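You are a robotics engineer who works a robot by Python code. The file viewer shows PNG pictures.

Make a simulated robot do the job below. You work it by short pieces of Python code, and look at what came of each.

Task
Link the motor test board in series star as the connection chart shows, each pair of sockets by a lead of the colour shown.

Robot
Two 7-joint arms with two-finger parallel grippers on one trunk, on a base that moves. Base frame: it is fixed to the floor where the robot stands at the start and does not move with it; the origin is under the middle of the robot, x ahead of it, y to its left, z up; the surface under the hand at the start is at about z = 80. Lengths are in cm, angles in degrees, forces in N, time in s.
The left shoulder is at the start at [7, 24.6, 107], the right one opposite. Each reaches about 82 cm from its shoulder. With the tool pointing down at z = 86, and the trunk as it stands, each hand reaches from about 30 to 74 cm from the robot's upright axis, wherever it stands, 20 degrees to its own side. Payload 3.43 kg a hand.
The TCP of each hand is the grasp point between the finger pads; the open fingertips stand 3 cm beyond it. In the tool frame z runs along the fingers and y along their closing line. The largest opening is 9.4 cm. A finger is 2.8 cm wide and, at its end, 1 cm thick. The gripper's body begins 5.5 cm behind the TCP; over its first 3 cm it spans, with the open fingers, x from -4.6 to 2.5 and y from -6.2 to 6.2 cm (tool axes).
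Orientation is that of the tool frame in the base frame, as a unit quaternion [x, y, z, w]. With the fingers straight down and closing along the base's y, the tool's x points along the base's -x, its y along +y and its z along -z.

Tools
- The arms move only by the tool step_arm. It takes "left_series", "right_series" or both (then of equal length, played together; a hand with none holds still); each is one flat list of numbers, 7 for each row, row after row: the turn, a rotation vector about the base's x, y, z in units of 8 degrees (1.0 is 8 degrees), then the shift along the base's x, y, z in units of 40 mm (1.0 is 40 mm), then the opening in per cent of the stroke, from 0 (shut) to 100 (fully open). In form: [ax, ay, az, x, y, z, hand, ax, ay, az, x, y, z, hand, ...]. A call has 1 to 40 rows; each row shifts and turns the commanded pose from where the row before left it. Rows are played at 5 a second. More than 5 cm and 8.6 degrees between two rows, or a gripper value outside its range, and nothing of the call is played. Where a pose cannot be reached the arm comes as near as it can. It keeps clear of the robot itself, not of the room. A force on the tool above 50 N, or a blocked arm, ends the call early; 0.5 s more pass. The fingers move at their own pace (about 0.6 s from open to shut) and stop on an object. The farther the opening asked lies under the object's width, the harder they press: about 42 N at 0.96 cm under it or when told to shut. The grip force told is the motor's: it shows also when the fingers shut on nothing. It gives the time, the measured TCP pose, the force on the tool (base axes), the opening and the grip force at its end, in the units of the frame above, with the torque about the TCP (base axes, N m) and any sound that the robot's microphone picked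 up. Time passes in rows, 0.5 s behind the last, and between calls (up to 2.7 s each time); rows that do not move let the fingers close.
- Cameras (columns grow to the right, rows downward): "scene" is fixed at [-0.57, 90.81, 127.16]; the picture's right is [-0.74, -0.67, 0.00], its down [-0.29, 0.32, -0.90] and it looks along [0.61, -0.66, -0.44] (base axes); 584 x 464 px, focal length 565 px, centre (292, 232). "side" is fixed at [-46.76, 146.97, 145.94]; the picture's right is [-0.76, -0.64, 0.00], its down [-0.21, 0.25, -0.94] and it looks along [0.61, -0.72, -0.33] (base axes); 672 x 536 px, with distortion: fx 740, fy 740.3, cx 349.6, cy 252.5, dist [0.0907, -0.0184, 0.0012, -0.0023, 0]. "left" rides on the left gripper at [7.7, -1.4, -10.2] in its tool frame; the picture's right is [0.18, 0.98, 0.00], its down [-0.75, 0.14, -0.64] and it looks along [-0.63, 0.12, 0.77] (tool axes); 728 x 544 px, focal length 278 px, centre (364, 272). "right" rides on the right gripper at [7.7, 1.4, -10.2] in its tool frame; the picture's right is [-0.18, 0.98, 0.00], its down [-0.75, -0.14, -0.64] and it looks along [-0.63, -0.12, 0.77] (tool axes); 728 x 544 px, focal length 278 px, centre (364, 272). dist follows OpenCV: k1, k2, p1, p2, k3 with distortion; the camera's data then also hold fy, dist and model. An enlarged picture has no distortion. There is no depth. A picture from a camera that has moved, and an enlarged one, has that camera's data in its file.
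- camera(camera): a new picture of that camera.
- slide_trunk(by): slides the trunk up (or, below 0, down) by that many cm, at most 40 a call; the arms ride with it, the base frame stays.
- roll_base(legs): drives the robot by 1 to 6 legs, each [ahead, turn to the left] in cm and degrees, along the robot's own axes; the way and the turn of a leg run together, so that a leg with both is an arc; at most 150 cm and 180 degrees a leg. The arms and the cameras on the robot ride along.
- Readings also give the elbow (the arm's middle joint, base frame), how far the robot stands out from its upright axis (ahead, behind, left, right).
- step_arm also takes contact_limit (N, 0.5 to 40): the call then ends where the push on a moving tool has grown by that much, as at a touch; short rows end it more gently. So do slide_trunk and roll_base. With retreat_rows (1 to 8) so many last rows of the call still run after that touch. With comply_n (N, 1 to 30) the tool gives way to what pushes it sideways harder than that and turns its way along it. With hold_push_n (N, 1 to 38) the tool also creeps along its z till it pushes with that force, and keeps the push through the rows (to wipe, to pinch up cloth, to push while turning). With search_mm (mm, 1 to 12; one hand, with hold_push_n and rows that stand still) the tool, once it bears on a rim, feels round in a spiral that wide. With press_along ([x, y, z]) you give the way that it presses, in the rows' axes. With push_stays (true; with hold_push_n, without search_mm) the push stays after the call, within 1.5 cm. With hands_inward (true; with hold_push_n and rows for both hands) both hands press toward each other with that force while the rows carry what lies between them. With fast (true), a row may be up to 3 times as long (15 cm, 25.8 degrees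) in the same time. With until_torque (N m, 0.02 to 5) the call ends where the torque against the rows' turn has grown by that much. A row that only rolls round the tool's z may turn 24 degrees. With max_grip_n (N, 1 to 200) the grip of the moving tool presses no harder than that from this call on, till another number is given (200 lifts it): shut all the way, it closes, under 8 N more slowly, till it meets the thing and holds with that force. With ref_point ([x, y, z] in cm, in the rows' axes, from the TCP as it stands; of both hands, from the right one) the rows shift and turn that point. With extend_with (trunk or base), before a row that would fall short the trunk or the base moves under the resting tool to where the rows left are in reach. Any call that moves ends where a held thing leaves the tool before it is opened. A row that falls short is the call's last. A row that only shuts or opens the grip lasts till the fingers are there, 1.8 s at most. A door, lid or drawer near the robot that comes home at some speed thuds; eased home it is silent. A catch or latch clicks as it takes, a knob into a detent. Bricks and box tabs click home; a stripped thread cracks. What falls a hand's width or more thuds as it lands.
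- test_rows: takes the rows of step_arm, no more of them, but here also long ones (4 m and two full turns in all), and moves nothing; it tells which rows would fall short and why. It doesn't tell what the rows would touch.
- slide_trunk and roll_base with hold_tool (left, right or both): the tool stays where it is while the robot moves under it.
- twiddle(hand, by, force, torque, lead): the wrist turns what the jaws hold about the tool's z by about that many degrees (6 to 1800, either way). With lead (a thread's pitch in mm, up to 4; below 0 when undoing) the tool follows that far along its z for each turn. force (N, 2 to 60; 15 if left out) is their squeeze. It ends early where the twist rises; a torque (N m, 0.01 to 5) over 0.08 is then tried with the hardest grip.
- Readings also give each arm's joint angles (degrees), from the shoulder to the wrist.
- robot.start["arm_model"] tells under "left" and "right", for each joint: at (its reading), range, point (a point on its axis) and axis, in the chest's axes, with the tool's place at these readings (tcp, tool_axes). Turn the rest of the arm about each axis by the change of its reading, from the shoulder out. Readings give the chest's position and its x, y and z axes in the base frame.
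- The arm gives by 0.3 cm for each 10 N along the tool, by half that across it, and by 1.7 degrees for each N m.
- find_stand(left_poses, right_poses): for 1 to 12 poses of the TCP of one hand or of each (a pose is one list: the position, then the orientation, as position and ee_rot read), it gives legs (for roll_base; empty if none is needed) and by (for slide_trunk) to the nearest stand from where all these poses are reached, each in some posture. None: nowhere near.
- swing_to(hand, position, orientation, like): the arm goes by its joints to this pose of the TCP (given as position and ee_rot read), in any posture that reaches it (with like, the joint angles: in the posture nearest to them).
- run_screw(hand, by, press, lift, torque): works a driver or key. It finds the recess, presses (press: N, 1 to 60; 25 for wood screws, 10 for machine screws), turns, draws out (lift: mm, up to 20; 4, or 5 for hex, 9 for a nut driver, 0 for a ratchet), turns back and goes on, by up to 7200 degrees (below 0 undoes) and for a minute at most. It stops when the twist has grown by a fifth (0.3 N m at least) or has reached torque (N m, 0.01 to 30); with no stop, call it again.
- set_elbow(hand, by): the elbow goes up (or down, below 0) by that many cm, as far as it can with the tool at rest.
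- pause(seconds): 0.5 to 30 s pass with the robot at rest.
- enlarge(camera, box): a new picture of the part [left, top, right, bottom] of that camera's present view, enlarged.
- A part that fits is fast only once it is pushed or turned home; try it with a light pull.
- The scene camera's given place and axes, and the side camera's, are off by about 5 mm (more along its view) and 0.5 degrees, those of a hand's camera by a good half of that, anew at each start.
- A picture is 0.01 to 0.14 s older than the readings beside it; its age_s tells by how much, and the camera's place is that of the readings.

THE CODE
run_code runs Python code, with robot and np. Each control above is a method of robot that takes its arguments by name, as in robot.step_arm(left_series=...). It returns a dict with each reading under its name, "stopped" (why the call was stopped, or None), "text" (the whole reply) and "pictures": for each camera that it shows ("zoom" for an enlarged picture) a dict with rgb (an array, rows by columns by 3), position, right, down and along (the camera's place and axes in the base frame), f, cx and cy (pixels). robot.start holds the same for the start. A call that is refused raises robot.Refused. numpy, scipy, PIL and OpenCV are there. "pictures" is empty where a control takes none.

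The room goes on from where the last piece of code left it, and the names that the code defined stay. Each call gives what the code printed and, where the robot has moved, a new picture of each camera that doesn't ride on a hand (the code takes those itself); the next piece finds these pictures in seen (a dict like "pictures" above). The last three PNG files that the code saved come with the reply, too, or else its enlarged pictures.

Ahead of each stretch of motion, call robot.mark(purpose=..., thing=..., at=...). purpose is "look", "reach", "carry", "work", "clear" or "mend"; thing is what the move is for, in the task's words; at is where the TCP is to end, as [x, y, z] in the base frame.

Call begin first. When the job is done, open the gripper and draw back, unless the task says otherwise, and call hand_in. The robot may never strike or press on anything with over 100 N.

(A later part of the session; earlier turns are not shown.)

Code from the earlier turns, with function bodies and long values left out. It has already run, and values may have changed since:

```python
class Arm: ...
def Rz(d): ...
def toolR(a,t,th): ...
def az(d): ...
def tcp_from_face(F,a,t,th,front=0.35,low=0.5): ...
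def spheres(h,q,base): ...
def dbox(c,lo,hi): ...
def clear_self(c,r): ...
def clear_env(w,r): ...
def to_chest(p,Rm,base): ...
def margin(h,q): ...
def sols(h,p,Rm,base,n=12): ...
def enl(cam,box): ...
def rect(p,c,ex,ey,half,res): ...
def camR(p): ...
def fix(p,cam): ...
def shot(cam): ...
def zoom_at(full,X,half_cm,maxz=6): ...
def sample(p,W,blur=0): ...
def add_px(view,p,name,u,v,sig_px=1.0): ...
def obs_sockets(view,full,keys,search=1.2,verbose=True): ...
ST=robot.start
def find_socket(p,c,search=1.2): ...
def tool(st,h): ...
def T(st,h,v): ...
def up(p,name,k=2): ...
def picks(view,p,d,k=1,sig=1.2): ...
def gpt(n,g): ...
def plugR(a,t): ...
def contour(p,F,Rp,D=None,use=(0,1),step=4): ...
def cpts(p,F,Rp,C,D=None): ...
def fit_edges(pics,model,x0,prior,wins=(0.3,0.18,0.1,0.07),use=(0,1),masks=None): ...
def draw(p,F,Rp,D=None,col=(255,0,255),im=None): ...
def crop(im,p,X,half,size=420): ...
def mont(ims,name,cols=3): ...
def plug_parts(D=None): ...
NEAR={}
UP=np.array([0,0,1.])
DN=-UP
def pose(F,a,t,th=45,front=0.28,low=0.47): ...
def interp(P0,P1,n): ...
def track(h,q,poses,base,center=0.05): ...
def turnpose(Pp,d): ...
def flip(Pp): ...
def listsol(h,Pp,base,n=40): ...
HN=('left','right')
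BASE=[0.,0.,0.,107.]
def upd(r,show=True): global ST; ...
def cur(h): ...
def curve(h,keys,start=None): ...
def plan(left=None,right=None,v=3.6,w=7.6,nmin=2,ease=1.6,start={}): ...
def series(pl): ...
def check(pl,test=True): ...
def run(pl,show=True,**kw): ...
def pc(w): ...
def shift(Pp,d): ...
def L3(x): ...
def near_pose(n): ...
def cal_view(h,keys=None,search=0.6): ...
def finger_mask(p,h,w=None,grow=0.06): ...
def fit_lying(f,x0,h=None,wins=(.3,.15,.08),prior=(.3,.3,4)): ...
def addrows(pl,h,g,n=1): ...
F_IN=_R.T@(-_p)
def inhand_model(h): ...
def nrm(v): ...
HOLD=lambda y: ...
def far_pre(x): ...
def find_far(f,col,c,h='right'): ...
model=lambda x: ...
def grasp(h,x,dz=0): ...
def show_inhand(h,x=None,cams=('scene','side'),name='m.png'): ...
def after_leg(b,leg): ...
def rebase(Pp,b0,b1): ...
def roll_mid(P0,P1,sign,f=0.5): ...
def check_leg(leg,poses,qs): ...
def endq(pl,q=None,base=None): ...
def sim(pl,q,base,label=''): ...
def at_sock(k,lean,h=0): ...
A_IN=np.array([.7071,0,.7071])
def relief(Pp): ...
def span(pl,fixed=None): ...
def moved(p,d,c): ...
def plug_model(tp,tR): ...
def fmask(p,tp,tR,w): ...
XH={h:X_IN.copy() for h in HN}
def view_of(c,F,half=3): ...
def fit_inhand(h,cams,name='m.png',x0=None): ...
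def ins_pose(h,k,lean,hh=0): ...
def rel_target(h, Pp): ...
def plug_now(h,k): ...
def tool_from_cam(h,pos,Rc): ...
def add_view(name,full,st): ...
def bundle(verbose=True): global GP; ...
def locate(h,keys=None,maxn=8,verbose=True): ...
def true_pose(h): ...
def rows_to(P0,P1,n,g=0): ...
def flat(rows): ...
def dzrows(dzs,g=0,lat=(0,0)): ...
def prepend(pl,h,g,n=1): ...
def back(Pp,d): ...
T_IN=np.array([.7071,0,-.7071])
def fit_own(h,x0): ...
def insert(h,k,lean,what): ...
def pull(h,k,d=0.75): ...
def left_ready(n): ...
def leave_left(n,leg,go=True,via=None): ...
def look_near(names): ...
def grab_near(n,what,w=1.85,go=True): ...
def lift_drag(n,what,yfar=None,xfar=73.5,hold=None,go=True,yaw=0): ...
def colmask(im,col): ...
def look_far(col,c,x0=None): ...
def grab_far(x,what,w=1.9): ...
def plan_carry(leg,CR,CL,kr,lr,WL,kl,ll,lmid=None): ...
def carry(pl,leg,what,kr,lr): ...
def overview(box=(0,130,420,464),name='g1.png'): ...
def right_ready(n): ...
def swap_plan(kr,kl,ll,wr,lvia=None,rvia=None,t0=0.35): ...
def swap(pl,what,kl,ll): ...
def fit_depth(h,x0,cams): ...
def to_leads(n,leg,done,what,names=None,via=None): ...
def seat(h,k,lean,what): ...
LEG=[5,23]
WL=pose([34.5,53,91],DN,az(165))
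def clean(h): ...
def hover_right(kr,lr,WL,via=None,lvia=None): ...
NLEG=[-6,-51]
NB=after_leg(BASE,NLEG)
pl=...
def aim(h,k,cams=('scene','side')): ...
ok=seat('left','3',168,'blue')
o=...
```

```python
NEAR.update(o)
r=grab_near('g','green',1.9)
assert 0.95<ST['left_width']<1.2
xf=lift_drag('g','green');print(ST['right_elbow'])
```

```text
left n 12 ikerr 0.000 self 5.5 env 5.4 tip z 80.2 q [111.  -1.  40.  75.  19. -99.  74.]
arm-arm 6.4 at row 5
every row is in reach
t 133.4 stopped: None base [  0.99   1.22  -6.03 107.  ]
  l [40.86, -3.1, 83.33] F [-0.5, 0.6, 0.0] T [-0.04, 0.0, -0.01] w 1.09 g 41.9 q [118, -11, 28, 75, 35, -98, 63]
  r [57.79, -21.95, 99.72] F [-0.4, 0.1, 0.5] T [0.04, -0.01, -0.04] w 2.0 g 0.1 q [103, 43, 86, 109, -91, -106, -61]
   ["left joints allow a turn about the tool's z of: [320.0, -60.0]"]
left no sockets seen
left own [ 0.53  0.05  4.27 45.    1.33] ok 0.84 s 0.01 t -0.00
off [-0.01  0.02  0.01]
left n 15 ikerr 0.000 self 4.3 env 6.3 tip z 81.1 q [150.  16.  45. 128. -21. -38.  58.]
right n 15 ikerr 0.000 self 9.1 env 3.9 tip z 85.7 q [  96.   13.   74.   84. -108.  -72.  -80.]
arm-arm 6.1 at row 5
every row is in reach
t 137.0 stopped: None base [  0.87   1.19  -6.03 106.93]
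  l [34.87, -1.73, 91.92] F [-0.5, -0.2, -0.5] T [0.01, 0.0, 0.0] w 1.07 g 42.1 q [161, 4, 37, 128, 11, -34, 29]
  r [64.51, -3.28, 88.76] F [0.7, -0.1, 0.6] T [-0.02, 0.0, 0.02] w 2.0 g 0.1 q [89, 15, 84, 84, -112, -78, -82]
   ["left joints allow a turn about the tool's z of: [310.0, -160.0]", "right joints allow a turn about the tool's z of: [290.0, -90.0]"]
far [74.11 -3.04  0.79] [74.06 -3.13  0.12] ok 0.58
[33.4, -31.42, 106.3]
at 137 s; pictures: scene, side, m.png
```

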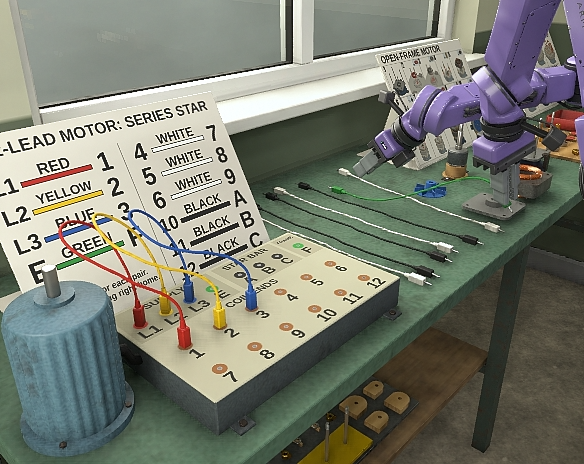

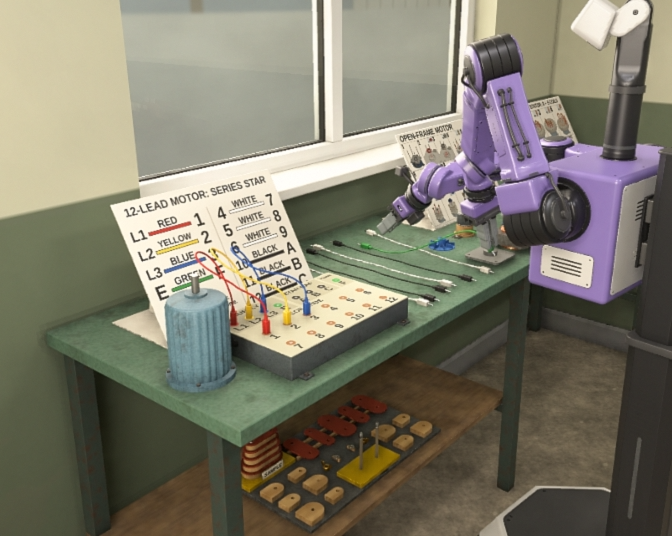

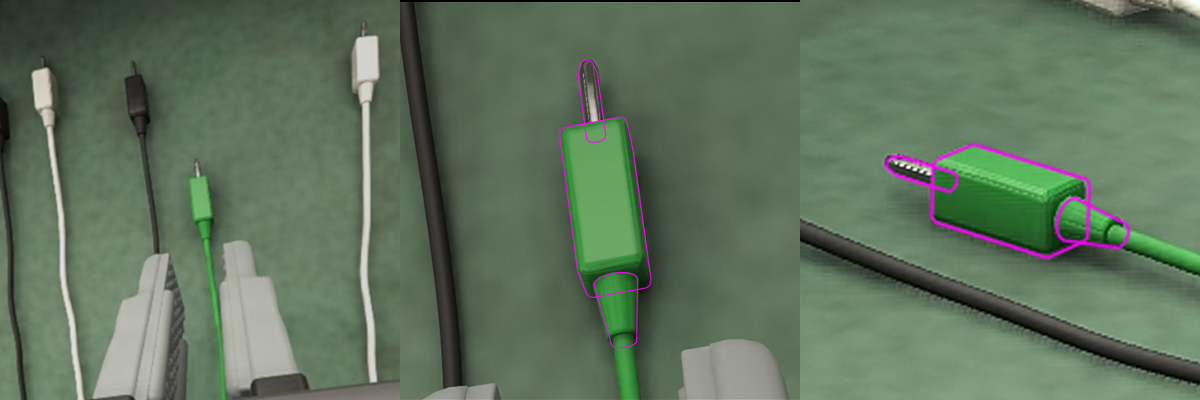

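```python
r=grab_far(xf,'green');print(ST['right_elbow'])
import io,contextlib
for leg in ([0,30],[4,34],[4,40],[0,38]):
  for ll,lr in ((222,245),(222,225)):
    B1=after_leg(BASE,leg);CL=pose([46,41,95],DN,az(ll-20));CR=pose([54,22,95],DN,az(lr));cr,cl=rebase(CR,B1,BASE),rebase(CL,B1,BASE);c=cur('right')
    pl=plan(right=[(0.14,shift(c,[-1,0,3.5])),(0.57,(0.5*(c[0]+cr[0])+[0,-1,3],roll_mid(c,cr,1))),(1,cr)],left=[(0.14,shift(cur('left'),[0.5,0.5,1.5])),(1,cl)],w=8.3)
    print(leg,ll,lr,np.round(B1,1),cr[0],cl[0]);q={h:np.radians(ST[h+'_joint angles']) for h in HN};q=sim(pl,q,BASE,' c')
    q=sim(plan(left=[(1,at_sock('E',ll))],right=[(1,at_sock('F',lr))],start=dict(left=CL,right=CR)),q,B1,' i')
```

```text
right n 9 ikerr 0.000 self 7.2 env 4.9 tip z 80.2 q [  89.    3.   73.   60. -111.  -60.  -93.]
arm-arm 7.6 at row 0
every row is in reach
t 139.3 stopped: None base [  0.94   1.26  -6.03 107.15]
  l [34.88, -1.72, 91.9] F [-0.5, 0.0, -0.7] T [0.0, 0.02, 0.02] w 1.07 g 42.3 q [161, 3, 37, 128, 11, -34, 28]
  r [70.66, -3.15, 83.2] F [-0.2, -0.4, -1.0] T [-0.03, -0.02, 0.02] w 1.04 g 41.8 q [83, 5, 82, 61, -117, -64, -95]
   ["right joints allow a turn about the tool's z of: [290.0, -80.0]"]
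right own [ 0.55  0.04  4.28 45.    0.33] ok 0.73 s 0.03 t 0.00
off [-0.01 -0.03 -0.1 ]
[33.9, -26.38, 103.15]
[0, 30] 222 245 [  0.9   1.3  24.  107.2] [55.1  -8.82 98.39] [57.22 13.51 98.39]
 c l n 22 ikerr 0.000 self 1.4 env 15.5 q [168. -15.   5. 123. -69.   6.  79.] elb [ 19.  16. 134.]
 c r n 22 ikerr 0.000 self 7.6 env 4.3 q [104.  45.  82. 112. -89. -57.  51.] elb [ 25. -44. 112.]
 c arm-arm 9.8 at row 4
 i l n 6 ikerr 0.000 self 0.2 env 2.6 q [135. -12.   4.  93.  90.  18. -73.] elb [ 20.  30. 125.]
 i r n 6 ikerr 0.000 self 11.8 env 6.3 q [  95.   28.   76.   97. -105.  -47.   55.] elb [ 46. -18. 109.]
 i arm-arm 9.2 at row 5
[0, 30] 222 225 [  0.9   1.3  24.  107.2] [54.71 -7.99 98.39] [57.22 13.51 98.39]
 c l n 24 ikerr 0.000 self 6.3 env 15.5 q [ 164.    5.   13.  123. -100.  -15.  108.] elb [ 21.  26. 134.]
 c r n 24 ikerr 0.000 self 7.6 env 4.3 q [105.  38.  83. 115. -98. -75.  87.] elb [ 27. -42. 113.]
 c arm-arm 8.1 at row 13
 i l n 6 ikerr 0.000 self 7.1 env 2.6 q [131.   6.  19.  93. -92. -37. 119.] elb [ 18.  38. 124.]
 i r n 6 ikerr 0.000 self 10.7 env 5.8 q [  95.   22.   76.   98. -112.  -66.   91.] elb [ 46. -14. 109.]
 i arm-arm 6.6 at row 5
[4, 34] 222 245 [  4.8   2.   28.  107.2] [ 50.63 -11.04  98.39] [54.31 11.1  98.39]
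 c l n 22 ikerr 0.000 self 6.7 env 15.5 q [ 164.   15.   21.  128. -100.  -25.  107.] elb [ 22.  30. 134.]
 c r n 22 ikerr 0.000 self 7.6 env 4.3 q [104.  52.  83. 124. -93. -63.  61.] elb [ 22. -47. 112.]
 c arm-arm 9.1 at row 5
 i l n 6 ikerr 0.000 self 8.2 env 2.6 q [131.  11.  27.  99. -98. -45. 122.] elb [ 18.  42. 124.]
 i r n 6 ikerr 0.000 self 13.1 env 6.3 q [  94.   36.   77.  109. -112.  -53.   68.] elb [ 52. -18. 108.]
 i arm-arm 9.2 at row 5
[4, 34] 222 225 [  4.8   2.   28.  107.2] [ 50.31 -10.18  98.39] [54.31 11.1  98.39]
 c l n 24 ikerr 0.000 self 6.7 env 15.5 q [164.  16.  21. 128. -99. -26. 107.] elb [ 22.  31. 133.]
 c r n 24 ikerr 0.000 self 7.6 env 4.3 q [106.  44.  83. 126. -97. -82.  96.] elb [ 25. -44. 113.]
 c arm-arm 7.0 at row 12
 i l n 6 ikerr 0.000 self 8.3 env 2.6 q [131.  11.  28.  99. -98. -46. 122.] elb [ 18.  42. 124.]
 i r n 6 ikerr 0.000 self 11.7 env 5.8 q [  96.   28.   76.  109. -114.  -74.  101.] elb [ 51. -14. 109.]
 i arm-arm 6.6 at row 5
[4, 40] 222 245 [  4.7   2.2  34.  107.2] [ 49.   -16.36  98.39] [54.97  5.27 98.39]
 c l n 23 ikerr 0.000 self 4.8 env 15.5 q [ 164.   -2.   21.  122. -101.  -11.  110.] elb [ 21.  22. 134.]
 c r n 23 ikerr 0.000 self 7.5 env 4.3 q [105.  63.  83. 130. -93. -65.  63.] elb [ 18. -50. 111.]
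 c arm-arm 8.7 at row 6
 i l n 6 ikerr 0.000 self 5.6 env 2.6 q [130.  -0.  27.  92. -91. -39. 117.] elb [ 18.  39. 124.]
 i r n 6 ikerr 0.000 self 14.7 env 6.3 q [  94.   46.   77.  116. -114.  -56.   71.] elb [ 53. -17. 108.]
 i arm-arm 9.2 at row 5
[4, 40] 222 225 [  4.7   2.2  34.  107.2] [ 48.76 -15.47  98.39] [54.97  5.27 98.39]
 c l n 24 ikerr 0.000 self 4.8 env 15.5 q [ 164.   -0.   22.  122. -100.  -12.  108.] elb [ 21.  23. 134.]
 c r n 24 ikerr 0.000 self 7.6 env 4.3 q [106.  54.  83. 131. -97. -86.  99.] elb [ 22. -47. 112.]
 c arm-arm 6.5 at row 12
 i l n 6 ikerr 0.000 self 5.7 env 2.6 q [129.  -0.  28.  92. -92. -39. 117.] elb [ 17.  39. 124.]
 i r n 6 ikerr 0.000 self 13.3 env 5.8 q [  96.   37.   76.  116. -115.  -77.  104.] elb [ 53. -13. 109.]
 i arm-arm 6.6 at row 5
[0, 38] 222 245 [  0.9   1.3  32.  107.2] [ 53.17 -16.26  98.39] [58.38  5.56 98.39]
 c l n 23 ikerr 0.000 self 3.1 env 15.5 q [162. -11.  15. 115. -73.  -2.  83.] elb [ 21.  18. 133.]
 c r n 23 ikerr 0.000 self 7.6 env 4.2 q [104.  58.  83. 121. -91. -61.  55.] elb [ 20. -49. 111.]
 c arm-arm 9.4 at row 5
 i l n 6 ikerr 0.000 self 0.5 env 2.6 q [130. -15.  12.  83. -71. -24. 103.] elb [ 18.  31. 123.]
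 i r n 6 ikerr 0.000 self 14.0 env 6.3 q [  94.   41.   77.  106. -109.  -50.   61.] elb [ 49. -18. 108.]
 i arm-arm 9.2 at row 5
[0, 38] 222 225 [  0.9   1.3  32.  107.2] [ 52.9  -15.39  98.39] [58.38  5.56 98.39]
 c l n 24 ikerr 0.000 self 3.9 env 15.5 q [162.  -9.  16. 115. -81.  -4.  91.] elb [ 21.  19. 133.]
 c r n 24 ikerr 0.000 self 7.6 env 4.3 q [105.  50.  83. 123. -98. -80.  91.] elb [ 23. -46. 112.]
 c arm-arm 7.4 at row 12
 i l n 6 ikerr 0.000 self 1.0 env 2.6 q [129. -11.  16.  83. -76. -28. 106.] elb [ 17.  33. 123.]
 i r n 6 ikerr 0.000 self 12.8 env 5.8 q [  95.   34.   76.  107. -114.  -71.   96.] elb [ 49. -14. 109.]
 i arm-arm 6.6 at row 5
at 139 s; pictures: scene, side, m.png
```

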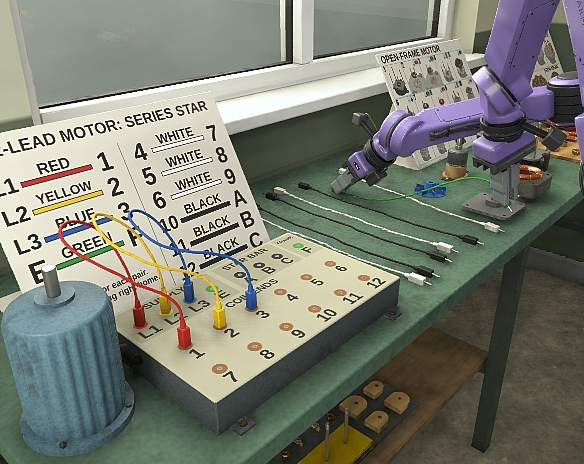

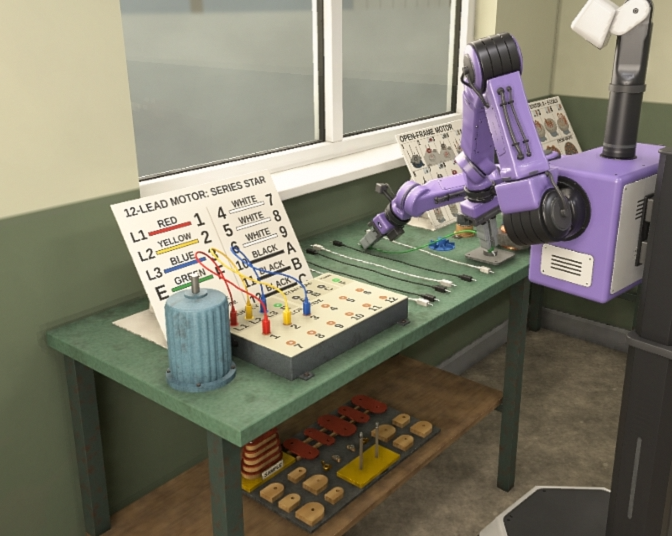

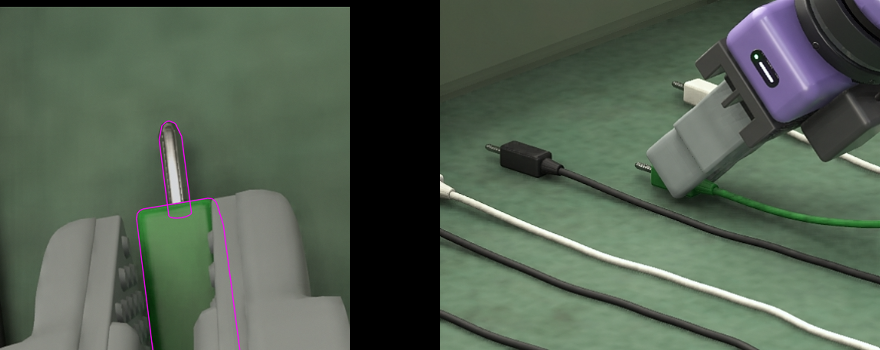

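```python
LEG=[3,45];CR=pose([51,41,96],DN,az(226));CL=pose([31,47,96],DN,az(160));WL=pose([34,47,92],DN,az(158))
pl=plan_carry(LEG,CR,CL,'E',226,WL,'F',160)
```

```text
stand [  3.7   2.1  39.  107.2]
now-frame targets [59.23 -4.69 99.39] [50.85 16.14 99.39]
left n 25 ikerr 0.000 self 6.7 env 13.5 tip z 87.2 q [133.  77.  54. 123. -49. -55.  -7.]
right n 25 ikerr 0.000 self 7.6 env 4.3 tip z 81.1 q [106.  22.  81.  99. -95. -85. 102.]
arm-arm 8.2 at row 11
every row is in reach
span [34. 30. 28. 27. 25. 22. 21. 20. 21.] max 34.4
env along leg [13.5 13.5 13.5 13.6 13.2 12.1 13.7 13.7 13.5]
hover l n 5 ikerr 0.000 self 17.6 env 15.2 q [123.  70.  57. 118. -51. -48. -14.] elb [-14.  53. 112.]
hover r n 5 ikerr 0.000 self 8.5 env 5.0 q [  97.   10.   76.   76. -104.  -70.   93.] elb [ 49.   4. 110.]
hover arm-arm 10.0 at row 4
ins r n 3 ikerr 0.000 self 8.3 env 2.6 q [  96.    9.   73.   75. -106.  -67.   94.] elb [ 48.   4. 109.]
ins arm-arm 9.6 at row 2
left l n 13 ikerr 0.000 self 9.2 env 2.6 q [111.  15.  57.  93. -79. -22.  26.] elb [ 12.  47. 116.]
left r n 13 ikerr 0.000 self 8.3 env 3.3 q [115.  54.  72. 119. -96. -74.  88.] elb [ 52. -18. 115.]
left arm-arm 7.6 at row 11
at 139 s; pictures: scene, side
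```

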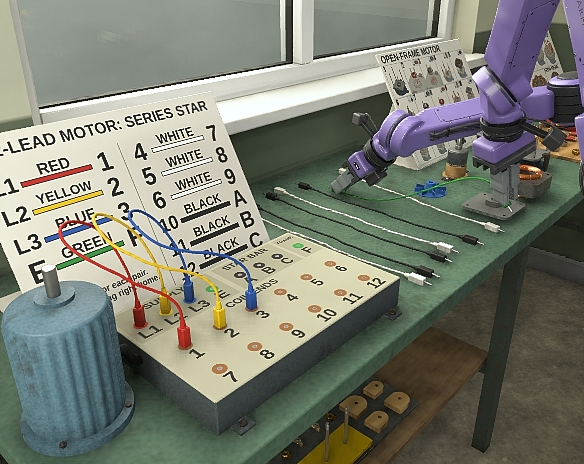

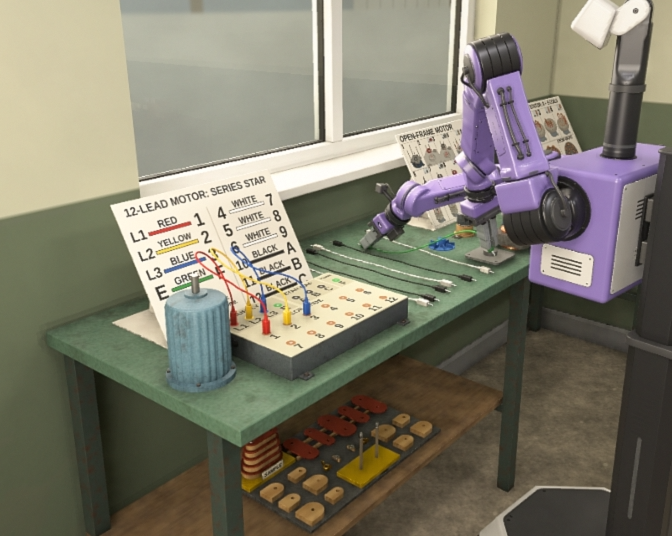

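```python
WL=pose([34,46,92],DN,az(152))
carry(pl,LEG,'green','E',227)
hover_right('E',227,WL)
aim('right','E');overview()
```

```text
t 147.7 stopped: None base [  3.68   1.97  38.95 107.08]
  l [28.49, 47.78, 99.35] F [0.1, 0.2, -0.1] T [0.01, 0.01, 0.0] w 1.07 g 41.6 q [166, 58, 14, 123, -25, -37, -32]
  r [49.14, 39.01, 99.39] F [-0.7, -0.3, 0.1] T [-0.02, 0.02, 0.0] w 1.04 g 41.7 q [81, 20, 109, 99, -104, -107, 98]
right ['B', 'A', 'C', 'E', '7'] corr [-0.01  0.04  0.06  0.07 -0.09  0.02] res 0.2
right own [ 0.54 -0.01  4.28 45.   -0.79] ok 0.95 s 0.01 t -0.00
left n 6 ikerr 0.000 self 16.6 env 14.9 tip z 90.4 q [142.  59.  32. 116. -28. -40. -37.]
right n 6 ikerr 0.000 self 8.8 env 5.0 tip z 85.8 q [  84.   12.   93.   76. -113.  -79.   87.]
arm-arm 10.0 at row 5
every row is in reach
span [21. 21.] max 21.7
t 149.7 stopped: None base [  3.71   2.06  38.92 106.83]
  l [31.67, 47.22, 95.39] F [-0.2, 0.7, 0.0] T [0.02, -0.02, 0.03] w 1.07 g 41.7 q [147, 56, 26, 116, -21, -38, -43]
  r [53.32, 46.11, 90.85] F [-0.2, 0.4, -0.4] T [-0.02, -0.01, 0.0] w 1.04 g 42.0 q [76, 11, 104, 77, -119, -85, 84]
   ["left joints allow a turn about the tool's z of: [150.0, -280.0]", "right joints allow a turn about the tool's z of: [110.0, -260.0]"]
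right ['E', 'A', 'B'] corr [-0.01 -0.06 -0.03 -0.1   0.04  0.01] res 0.3
right own [ 0.55  0.01  4.28 45.   -0.75] ok 0.93 s 0.02 t -0.00
   scene dt -0.01 ds -0.03 ok 0.95
   side dt -0.02 ds -0.00 ok 0.85
right own [ 0.54  0.    4.3  45.   -0.71] ok 0.93 s 0.03 t -0.01
right E face [ 0.01 -0.03  2.42] tip [ 0.01 -0.03  1.  ] tilt [0.12 0.11]
at 150 s; pictures: scene, side, m.png, g1.png
```

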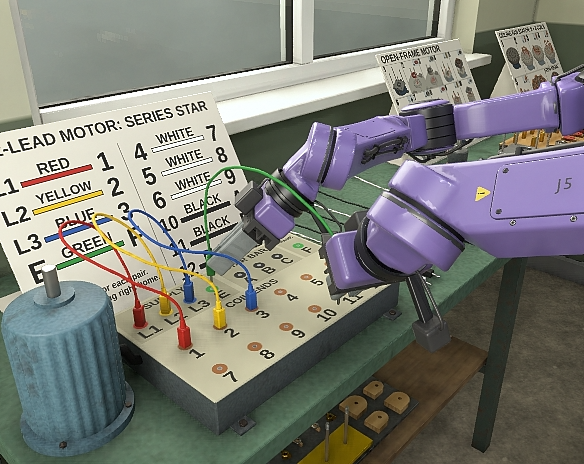

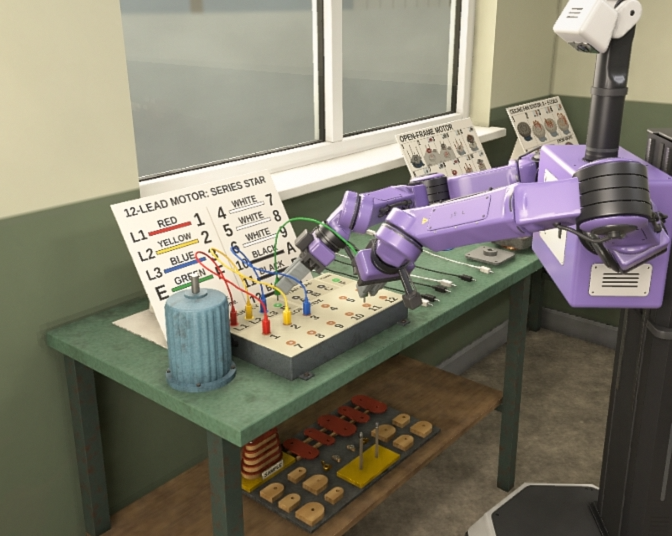

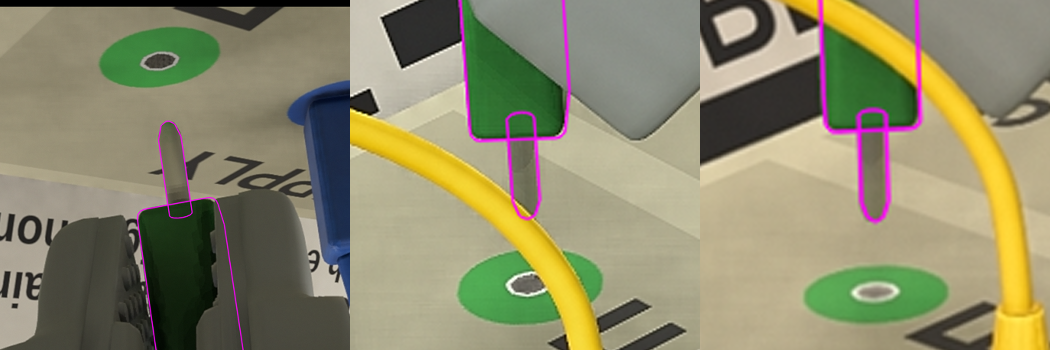

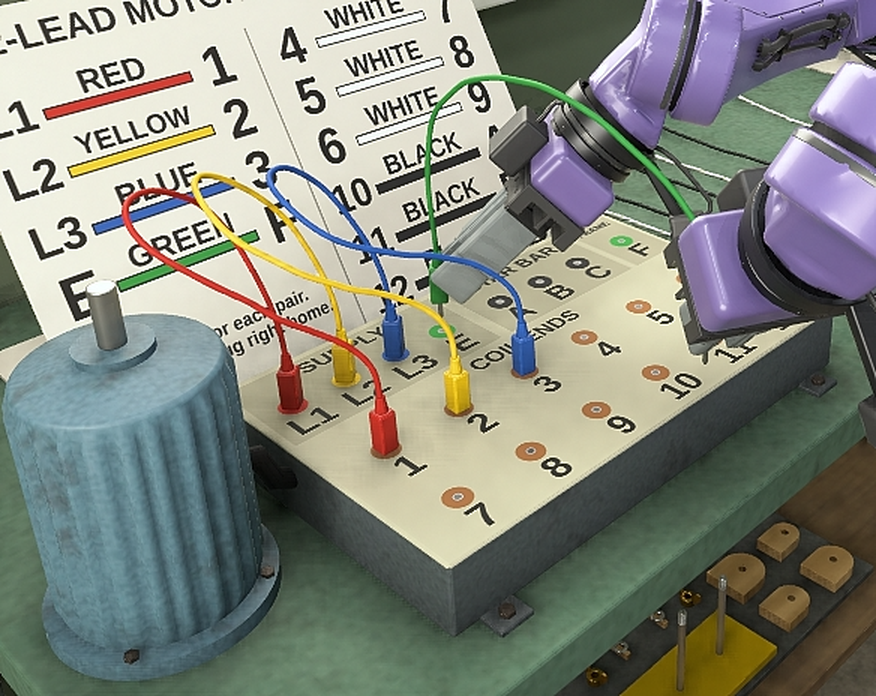

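```python
print(ST['right_elbow'])
ok=seat('right','E',227,'green')
NLEG=[-3,-20];NB=after_leg(BASE,NLEG);print(np.round(NB,1))
if ok:
    locate('left',verbose=False);XH['left'],_=fit_own('left',XH['left'])
    pl=swap_plan('E','F',146,rebase(pose([61,-7,98],az(-30),UP),NB,BASE),lvia=pose([44,36,92.5],DN,az(149)),t0=0.45)
    q=endq(pl);print(spheres('right',q['right'],BASE)[1][2]);check_leg(NLEG,None,q)
```

```text
[48.14, 2.88, 100.8]
t 152.7 stopped: None base [  3.66   2.02  38.92 106.84]
  l [31.63, 47.19, 95.4] F [0.1, 0.2, 1.5] T [-0.01, -0.02, 0.04] w 1.07 g 42.2 q [147, 56, 26, 116, -21, -38, -43]
  r [53.23, 46.03, 88.45] F [3.0, 3.6, 9.2] T [0.26, -0.28, 0.01] w 1.04 g 41.8 q [75, 12, 101, 77, -122, -81, 84]
   ["right joints allow a turn about the tool's z of: [110.0, -270.0]", 'heard: snap']
right E face [-0.01 -0.02  0.05] tip [ 0.   -0.   -1.37] tilt [0.57 0.64]
right E face [ 0.   -0.01  0.05] tip [-0.   -0.01 -1.37] tilt [-0.17 -0.05]
pull [1.1, 2.7, -1.8] None []
SEATED
[  1.1   0.7  18.9 107. ]
left own [ 0.54  0.02  4.28 45.    0.75] ok 0.89 s 0.01 t 0.00
right to [ 59.29  15.99 100.64]
left n 23 ikerr 0.000 self 9.2 env 5.0 tip z 85.8 q [113.  15.  56.  85. -30. -29. -27.]
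right n 23 ikerr 0.000 self 8.7 env 2.6 tip z 83.4 q [ 121.   45.   68.  116.  -66. -126.  -22.]
arm-arm 8.4 at row 16
every row is in reach
max span 22.3
[ 51.59 -14.58 117.76]
env along leg [5.  5.  5.  5.  5.  5.  5.  5.4 6.3]
at 154 s; pictures: scene, side, 1029_zoom.png, 1030_zoom.png, 1031_zoom.png
```

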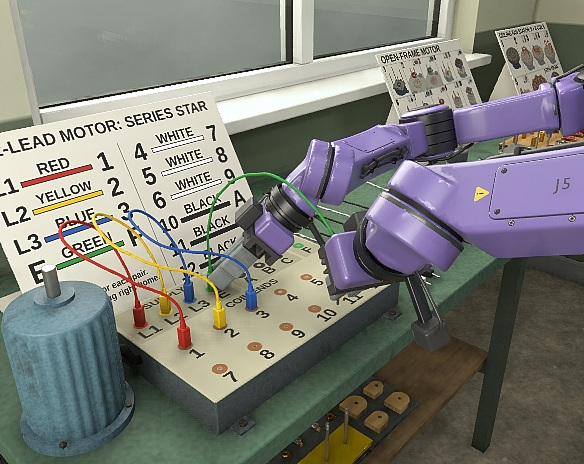

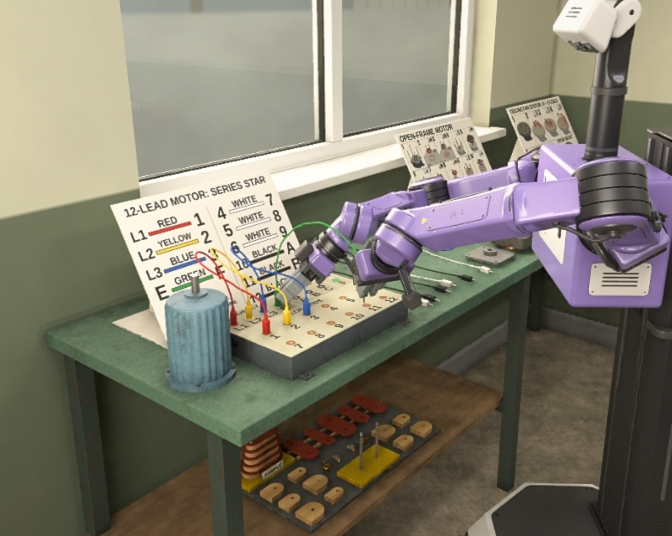

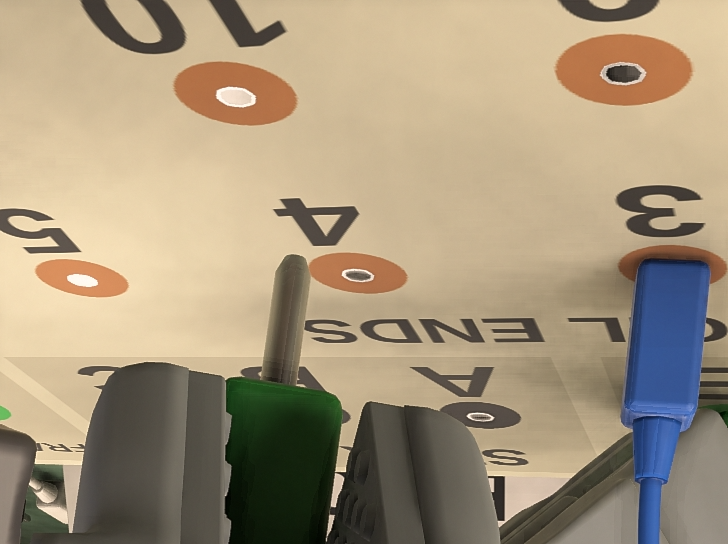

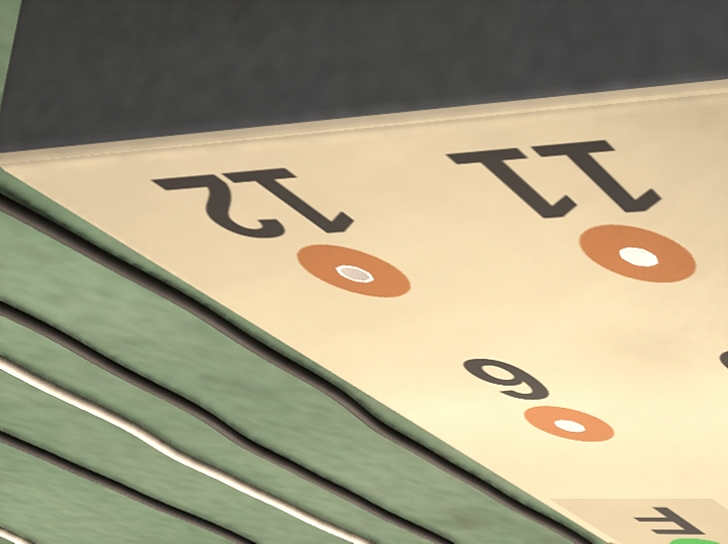

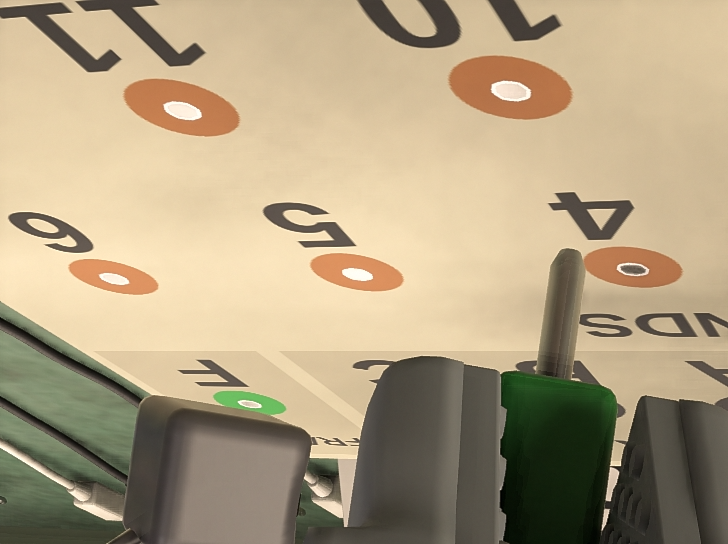

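```python
swap(pl,'green','F',146);print(ST['right_elbow']);aim('left','F');overview()
```

```text
t 159.1 stopped: None base [  3.74   2.16  38.92 107.11]
  l [52.89, 31.09, 90.7] F [-0.7, 0.2, -1.1] T [0.01, 0.01, 0.02] w 1.07 g 41.7 q [117, 12, 50, 86, -14, -26, -40]
  r [59.1, 15.84, 100.91] F [0.2, 0.5, -0.2] T [-0.03, 0.01, 0.01] w 1.96 g 0.1 q [108, 47, 83, 116, -64, -140, -16]
   ["left joints allow a turn about the tool's z of: [170.0, -260.0]", "right joints allow a turn about the tool's z of: [200.0, -170.0]"]
[53.09, -14.46, 113.63]
left ['F', 'C', '6', 'B', 'A'] corr [-0.08  0.1  -0.02  0.09  0.02  0.08] res 0.6
left own [ 0.54  0.02  4.28 45.    0.71] ok 0.90 s 0.01 t 0.00
   scene dt 0.06 ds -0.03 ok 0.90
   side dt 0.06 ds -0.03 ok 1.00
left own [ 0.57  0.01  4.23 45.    0.89] ok 0.95 s -0.00 t 0.05
left F face [-0.08 -0.02  2.46] tip [-0.07 -0.01  1.04] tilt [0.36 0.11]
at 159 s; pictures: scene, side, m.png, g1.png
```

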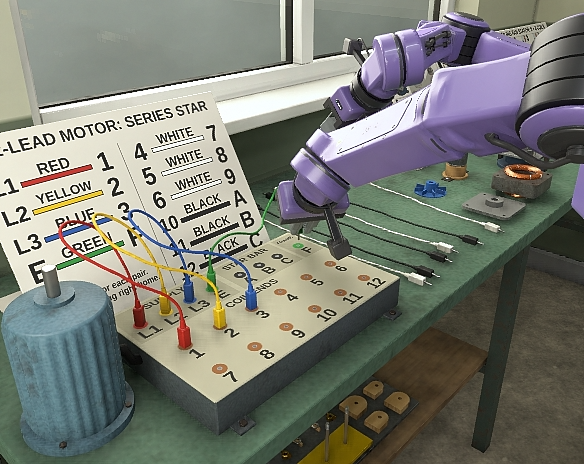

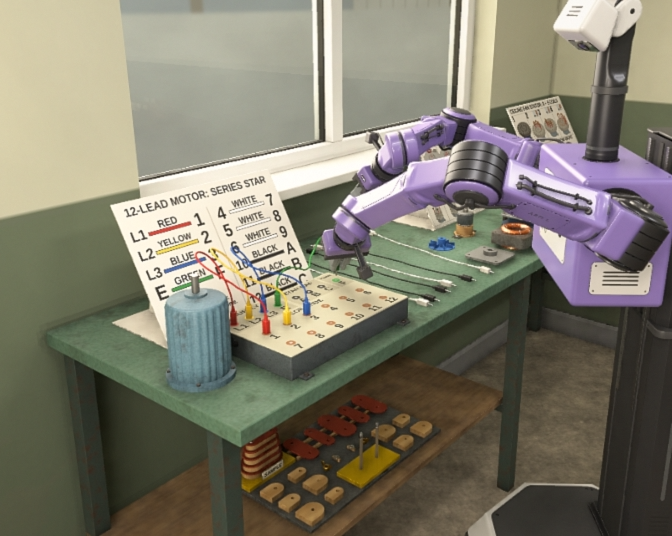

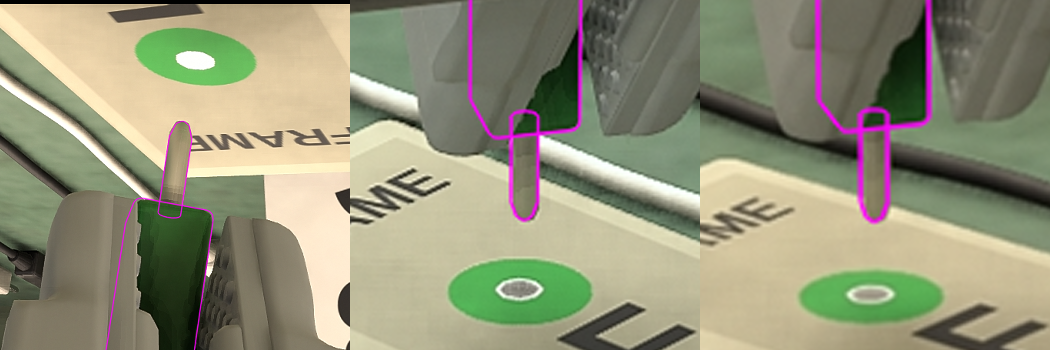

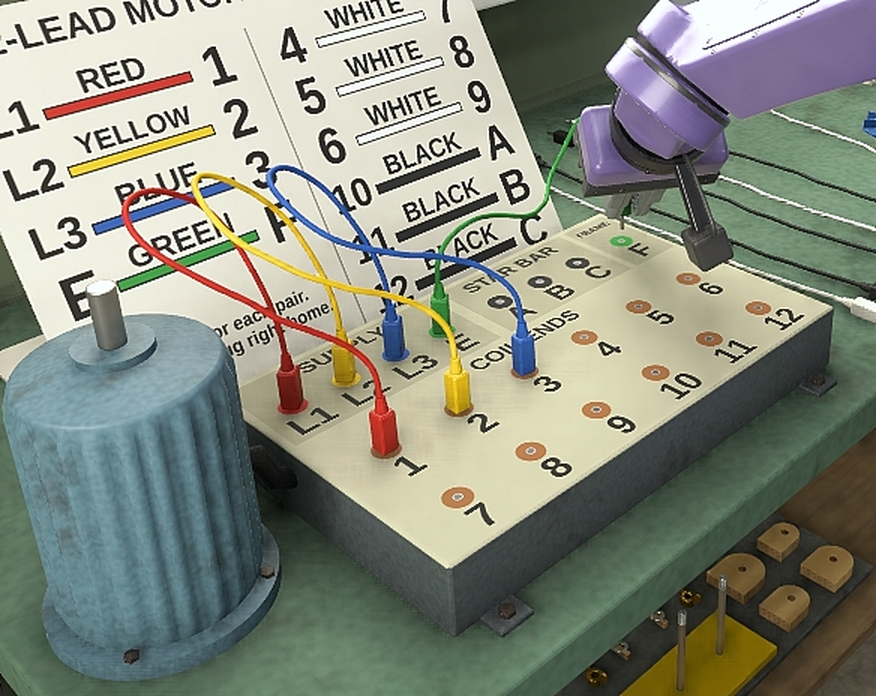

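```python
a=fix(enl('side',[230,200,380,320]),'side');b=shot('left');c=shot('right');d=fix(enl('scene',[190,150,350,280]),'scene')
mont([a['rgb'],d['rgb'],b['rgb'],c['rgb']],'m.png',2)
```

```text
at 159 s; pictures: m.png
```

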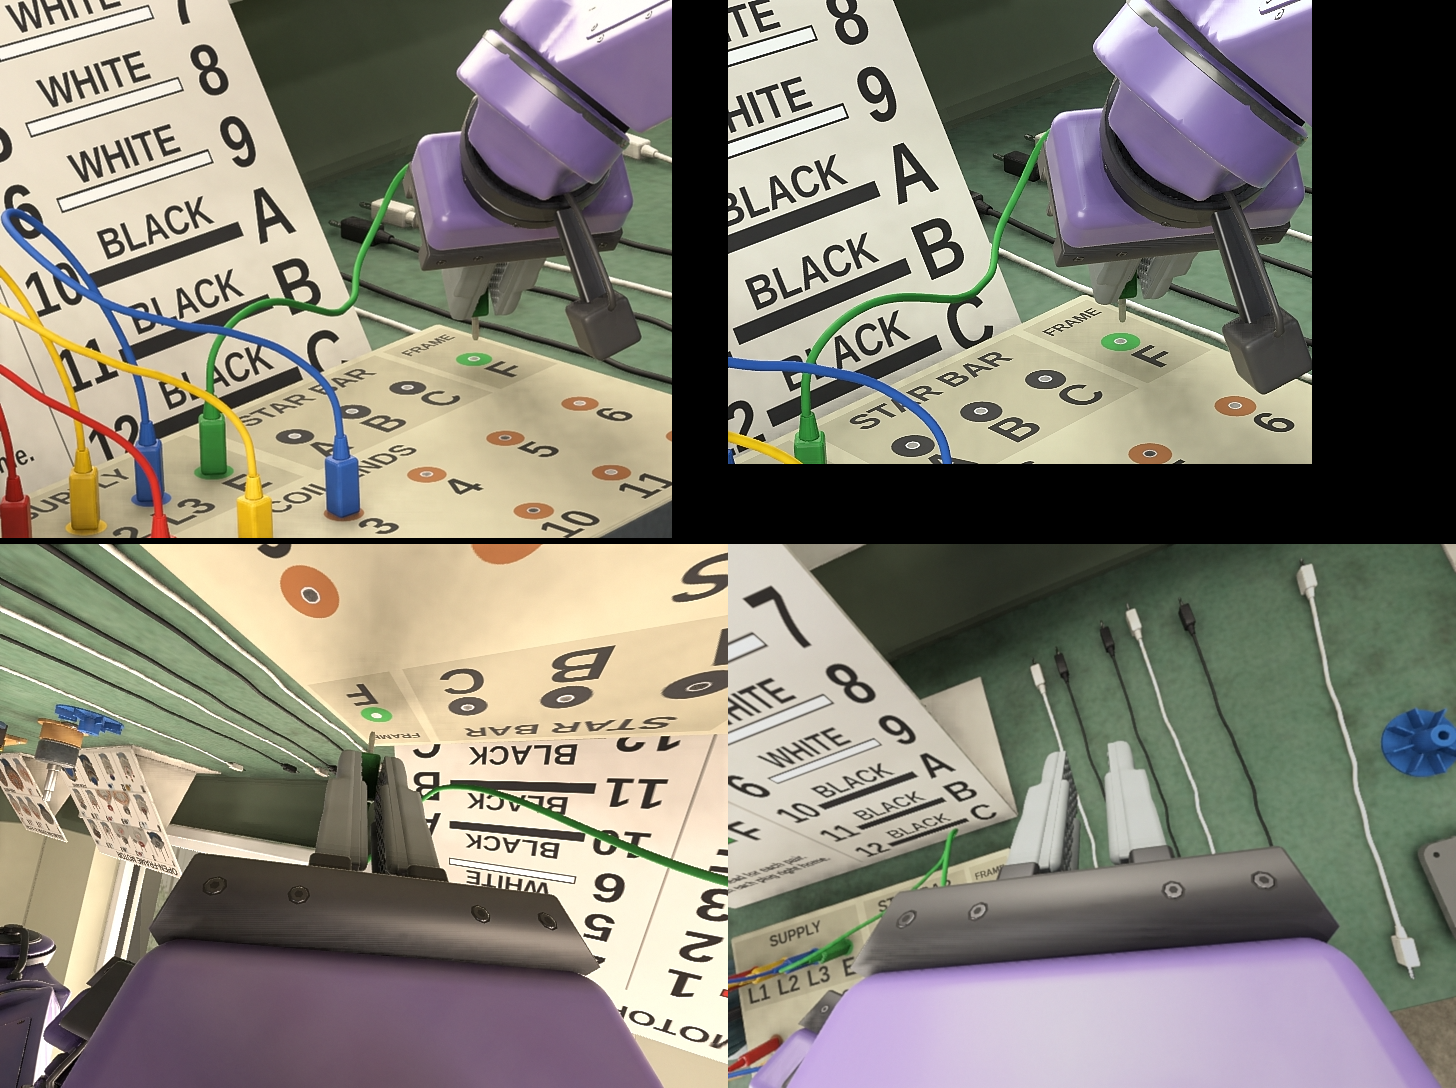

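```python
ok=seat('left','F',146,'green')
if ok: o=to_leads('w1',NLEG,'green','white',['w1','k1'])
```

```text
t 162.0 stopped: None base [  3.64   2.03  38.92 107.13]
  l [52.92, 31.15, 88.4] F [1.1, -1.1, 10.2] T [-0.19, -0.28, -0.03] w 1.07 g 42.5 q [114, 11, 50, 84, -15, -24, -42]
  r [59.03, 15.88, 100.83] F [-0.6, -1.1, 0.1] T [-0.02, 0.02, -0.03] w 1.96 g 0.2 q [108, 47, 83, 116, -64, -140, -16]
   ["left joints allow a turn about the tool's z of: [170.0, -260.0]", 'heard: snap']
left F face [0.01 0.   0.05] tip [ 0.02 -0.   -1.37] tilt [ 0.39 -0.28]
left F face [0.02 0.   0.04] tip [ 0.02  0.   -1.38] tilt [-0.26  0.01]
pull [1.7, -1.8, -0.3] None []
SEATED
to [31.47 41.36 99.89] [np.float64(1.257203671988652), np.float64(0.5169890911788664), 18.91125698327442, 107.09]
left n 17 ikerr 0.000 self 7.5 env 2.6 tip z 83.4 q [148.   9.  29.  93.   9. -96.  42.]
arm-arm 12.8 at row 2
every row is in reach
env along leg [14.9 14.  13.3 12.9 12.7 12.7 12.7 12.8 12.9]
t 169.1 stopped: None base [  1.15   0.5   19.09 107.24]
  l [40.48, 28.16, 100.02] F [0.0, 0.5, 1.1] T [0.01, -0.01, 0.01] w 1.99 g 0.1 q [153, -1, 20, 93, 19, -93, 32]
  r [57.88, -5.3, 100.74] F [-0.8, 0.6, 0.2] T [-0.01, 0.0, -0.05] w 1.96 g 0.0 q [108, 47, 83, 116, -64, -140, -16]
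left ['12', '6', '11', '10'] corr [-0.03 -0.01  0.02 -0.03  0.03  0.01] res 0.4
w1 [ 37.2   19.09 180.16] [ 0.01 -0.01 -0.04] ok 0.97
k1 [ 37.52  16.   180.02] [ 0.01  0.05 -0.61] ok 0.77
at 169 s; pictures: scene, side, m.png, f.png, g1.png
```

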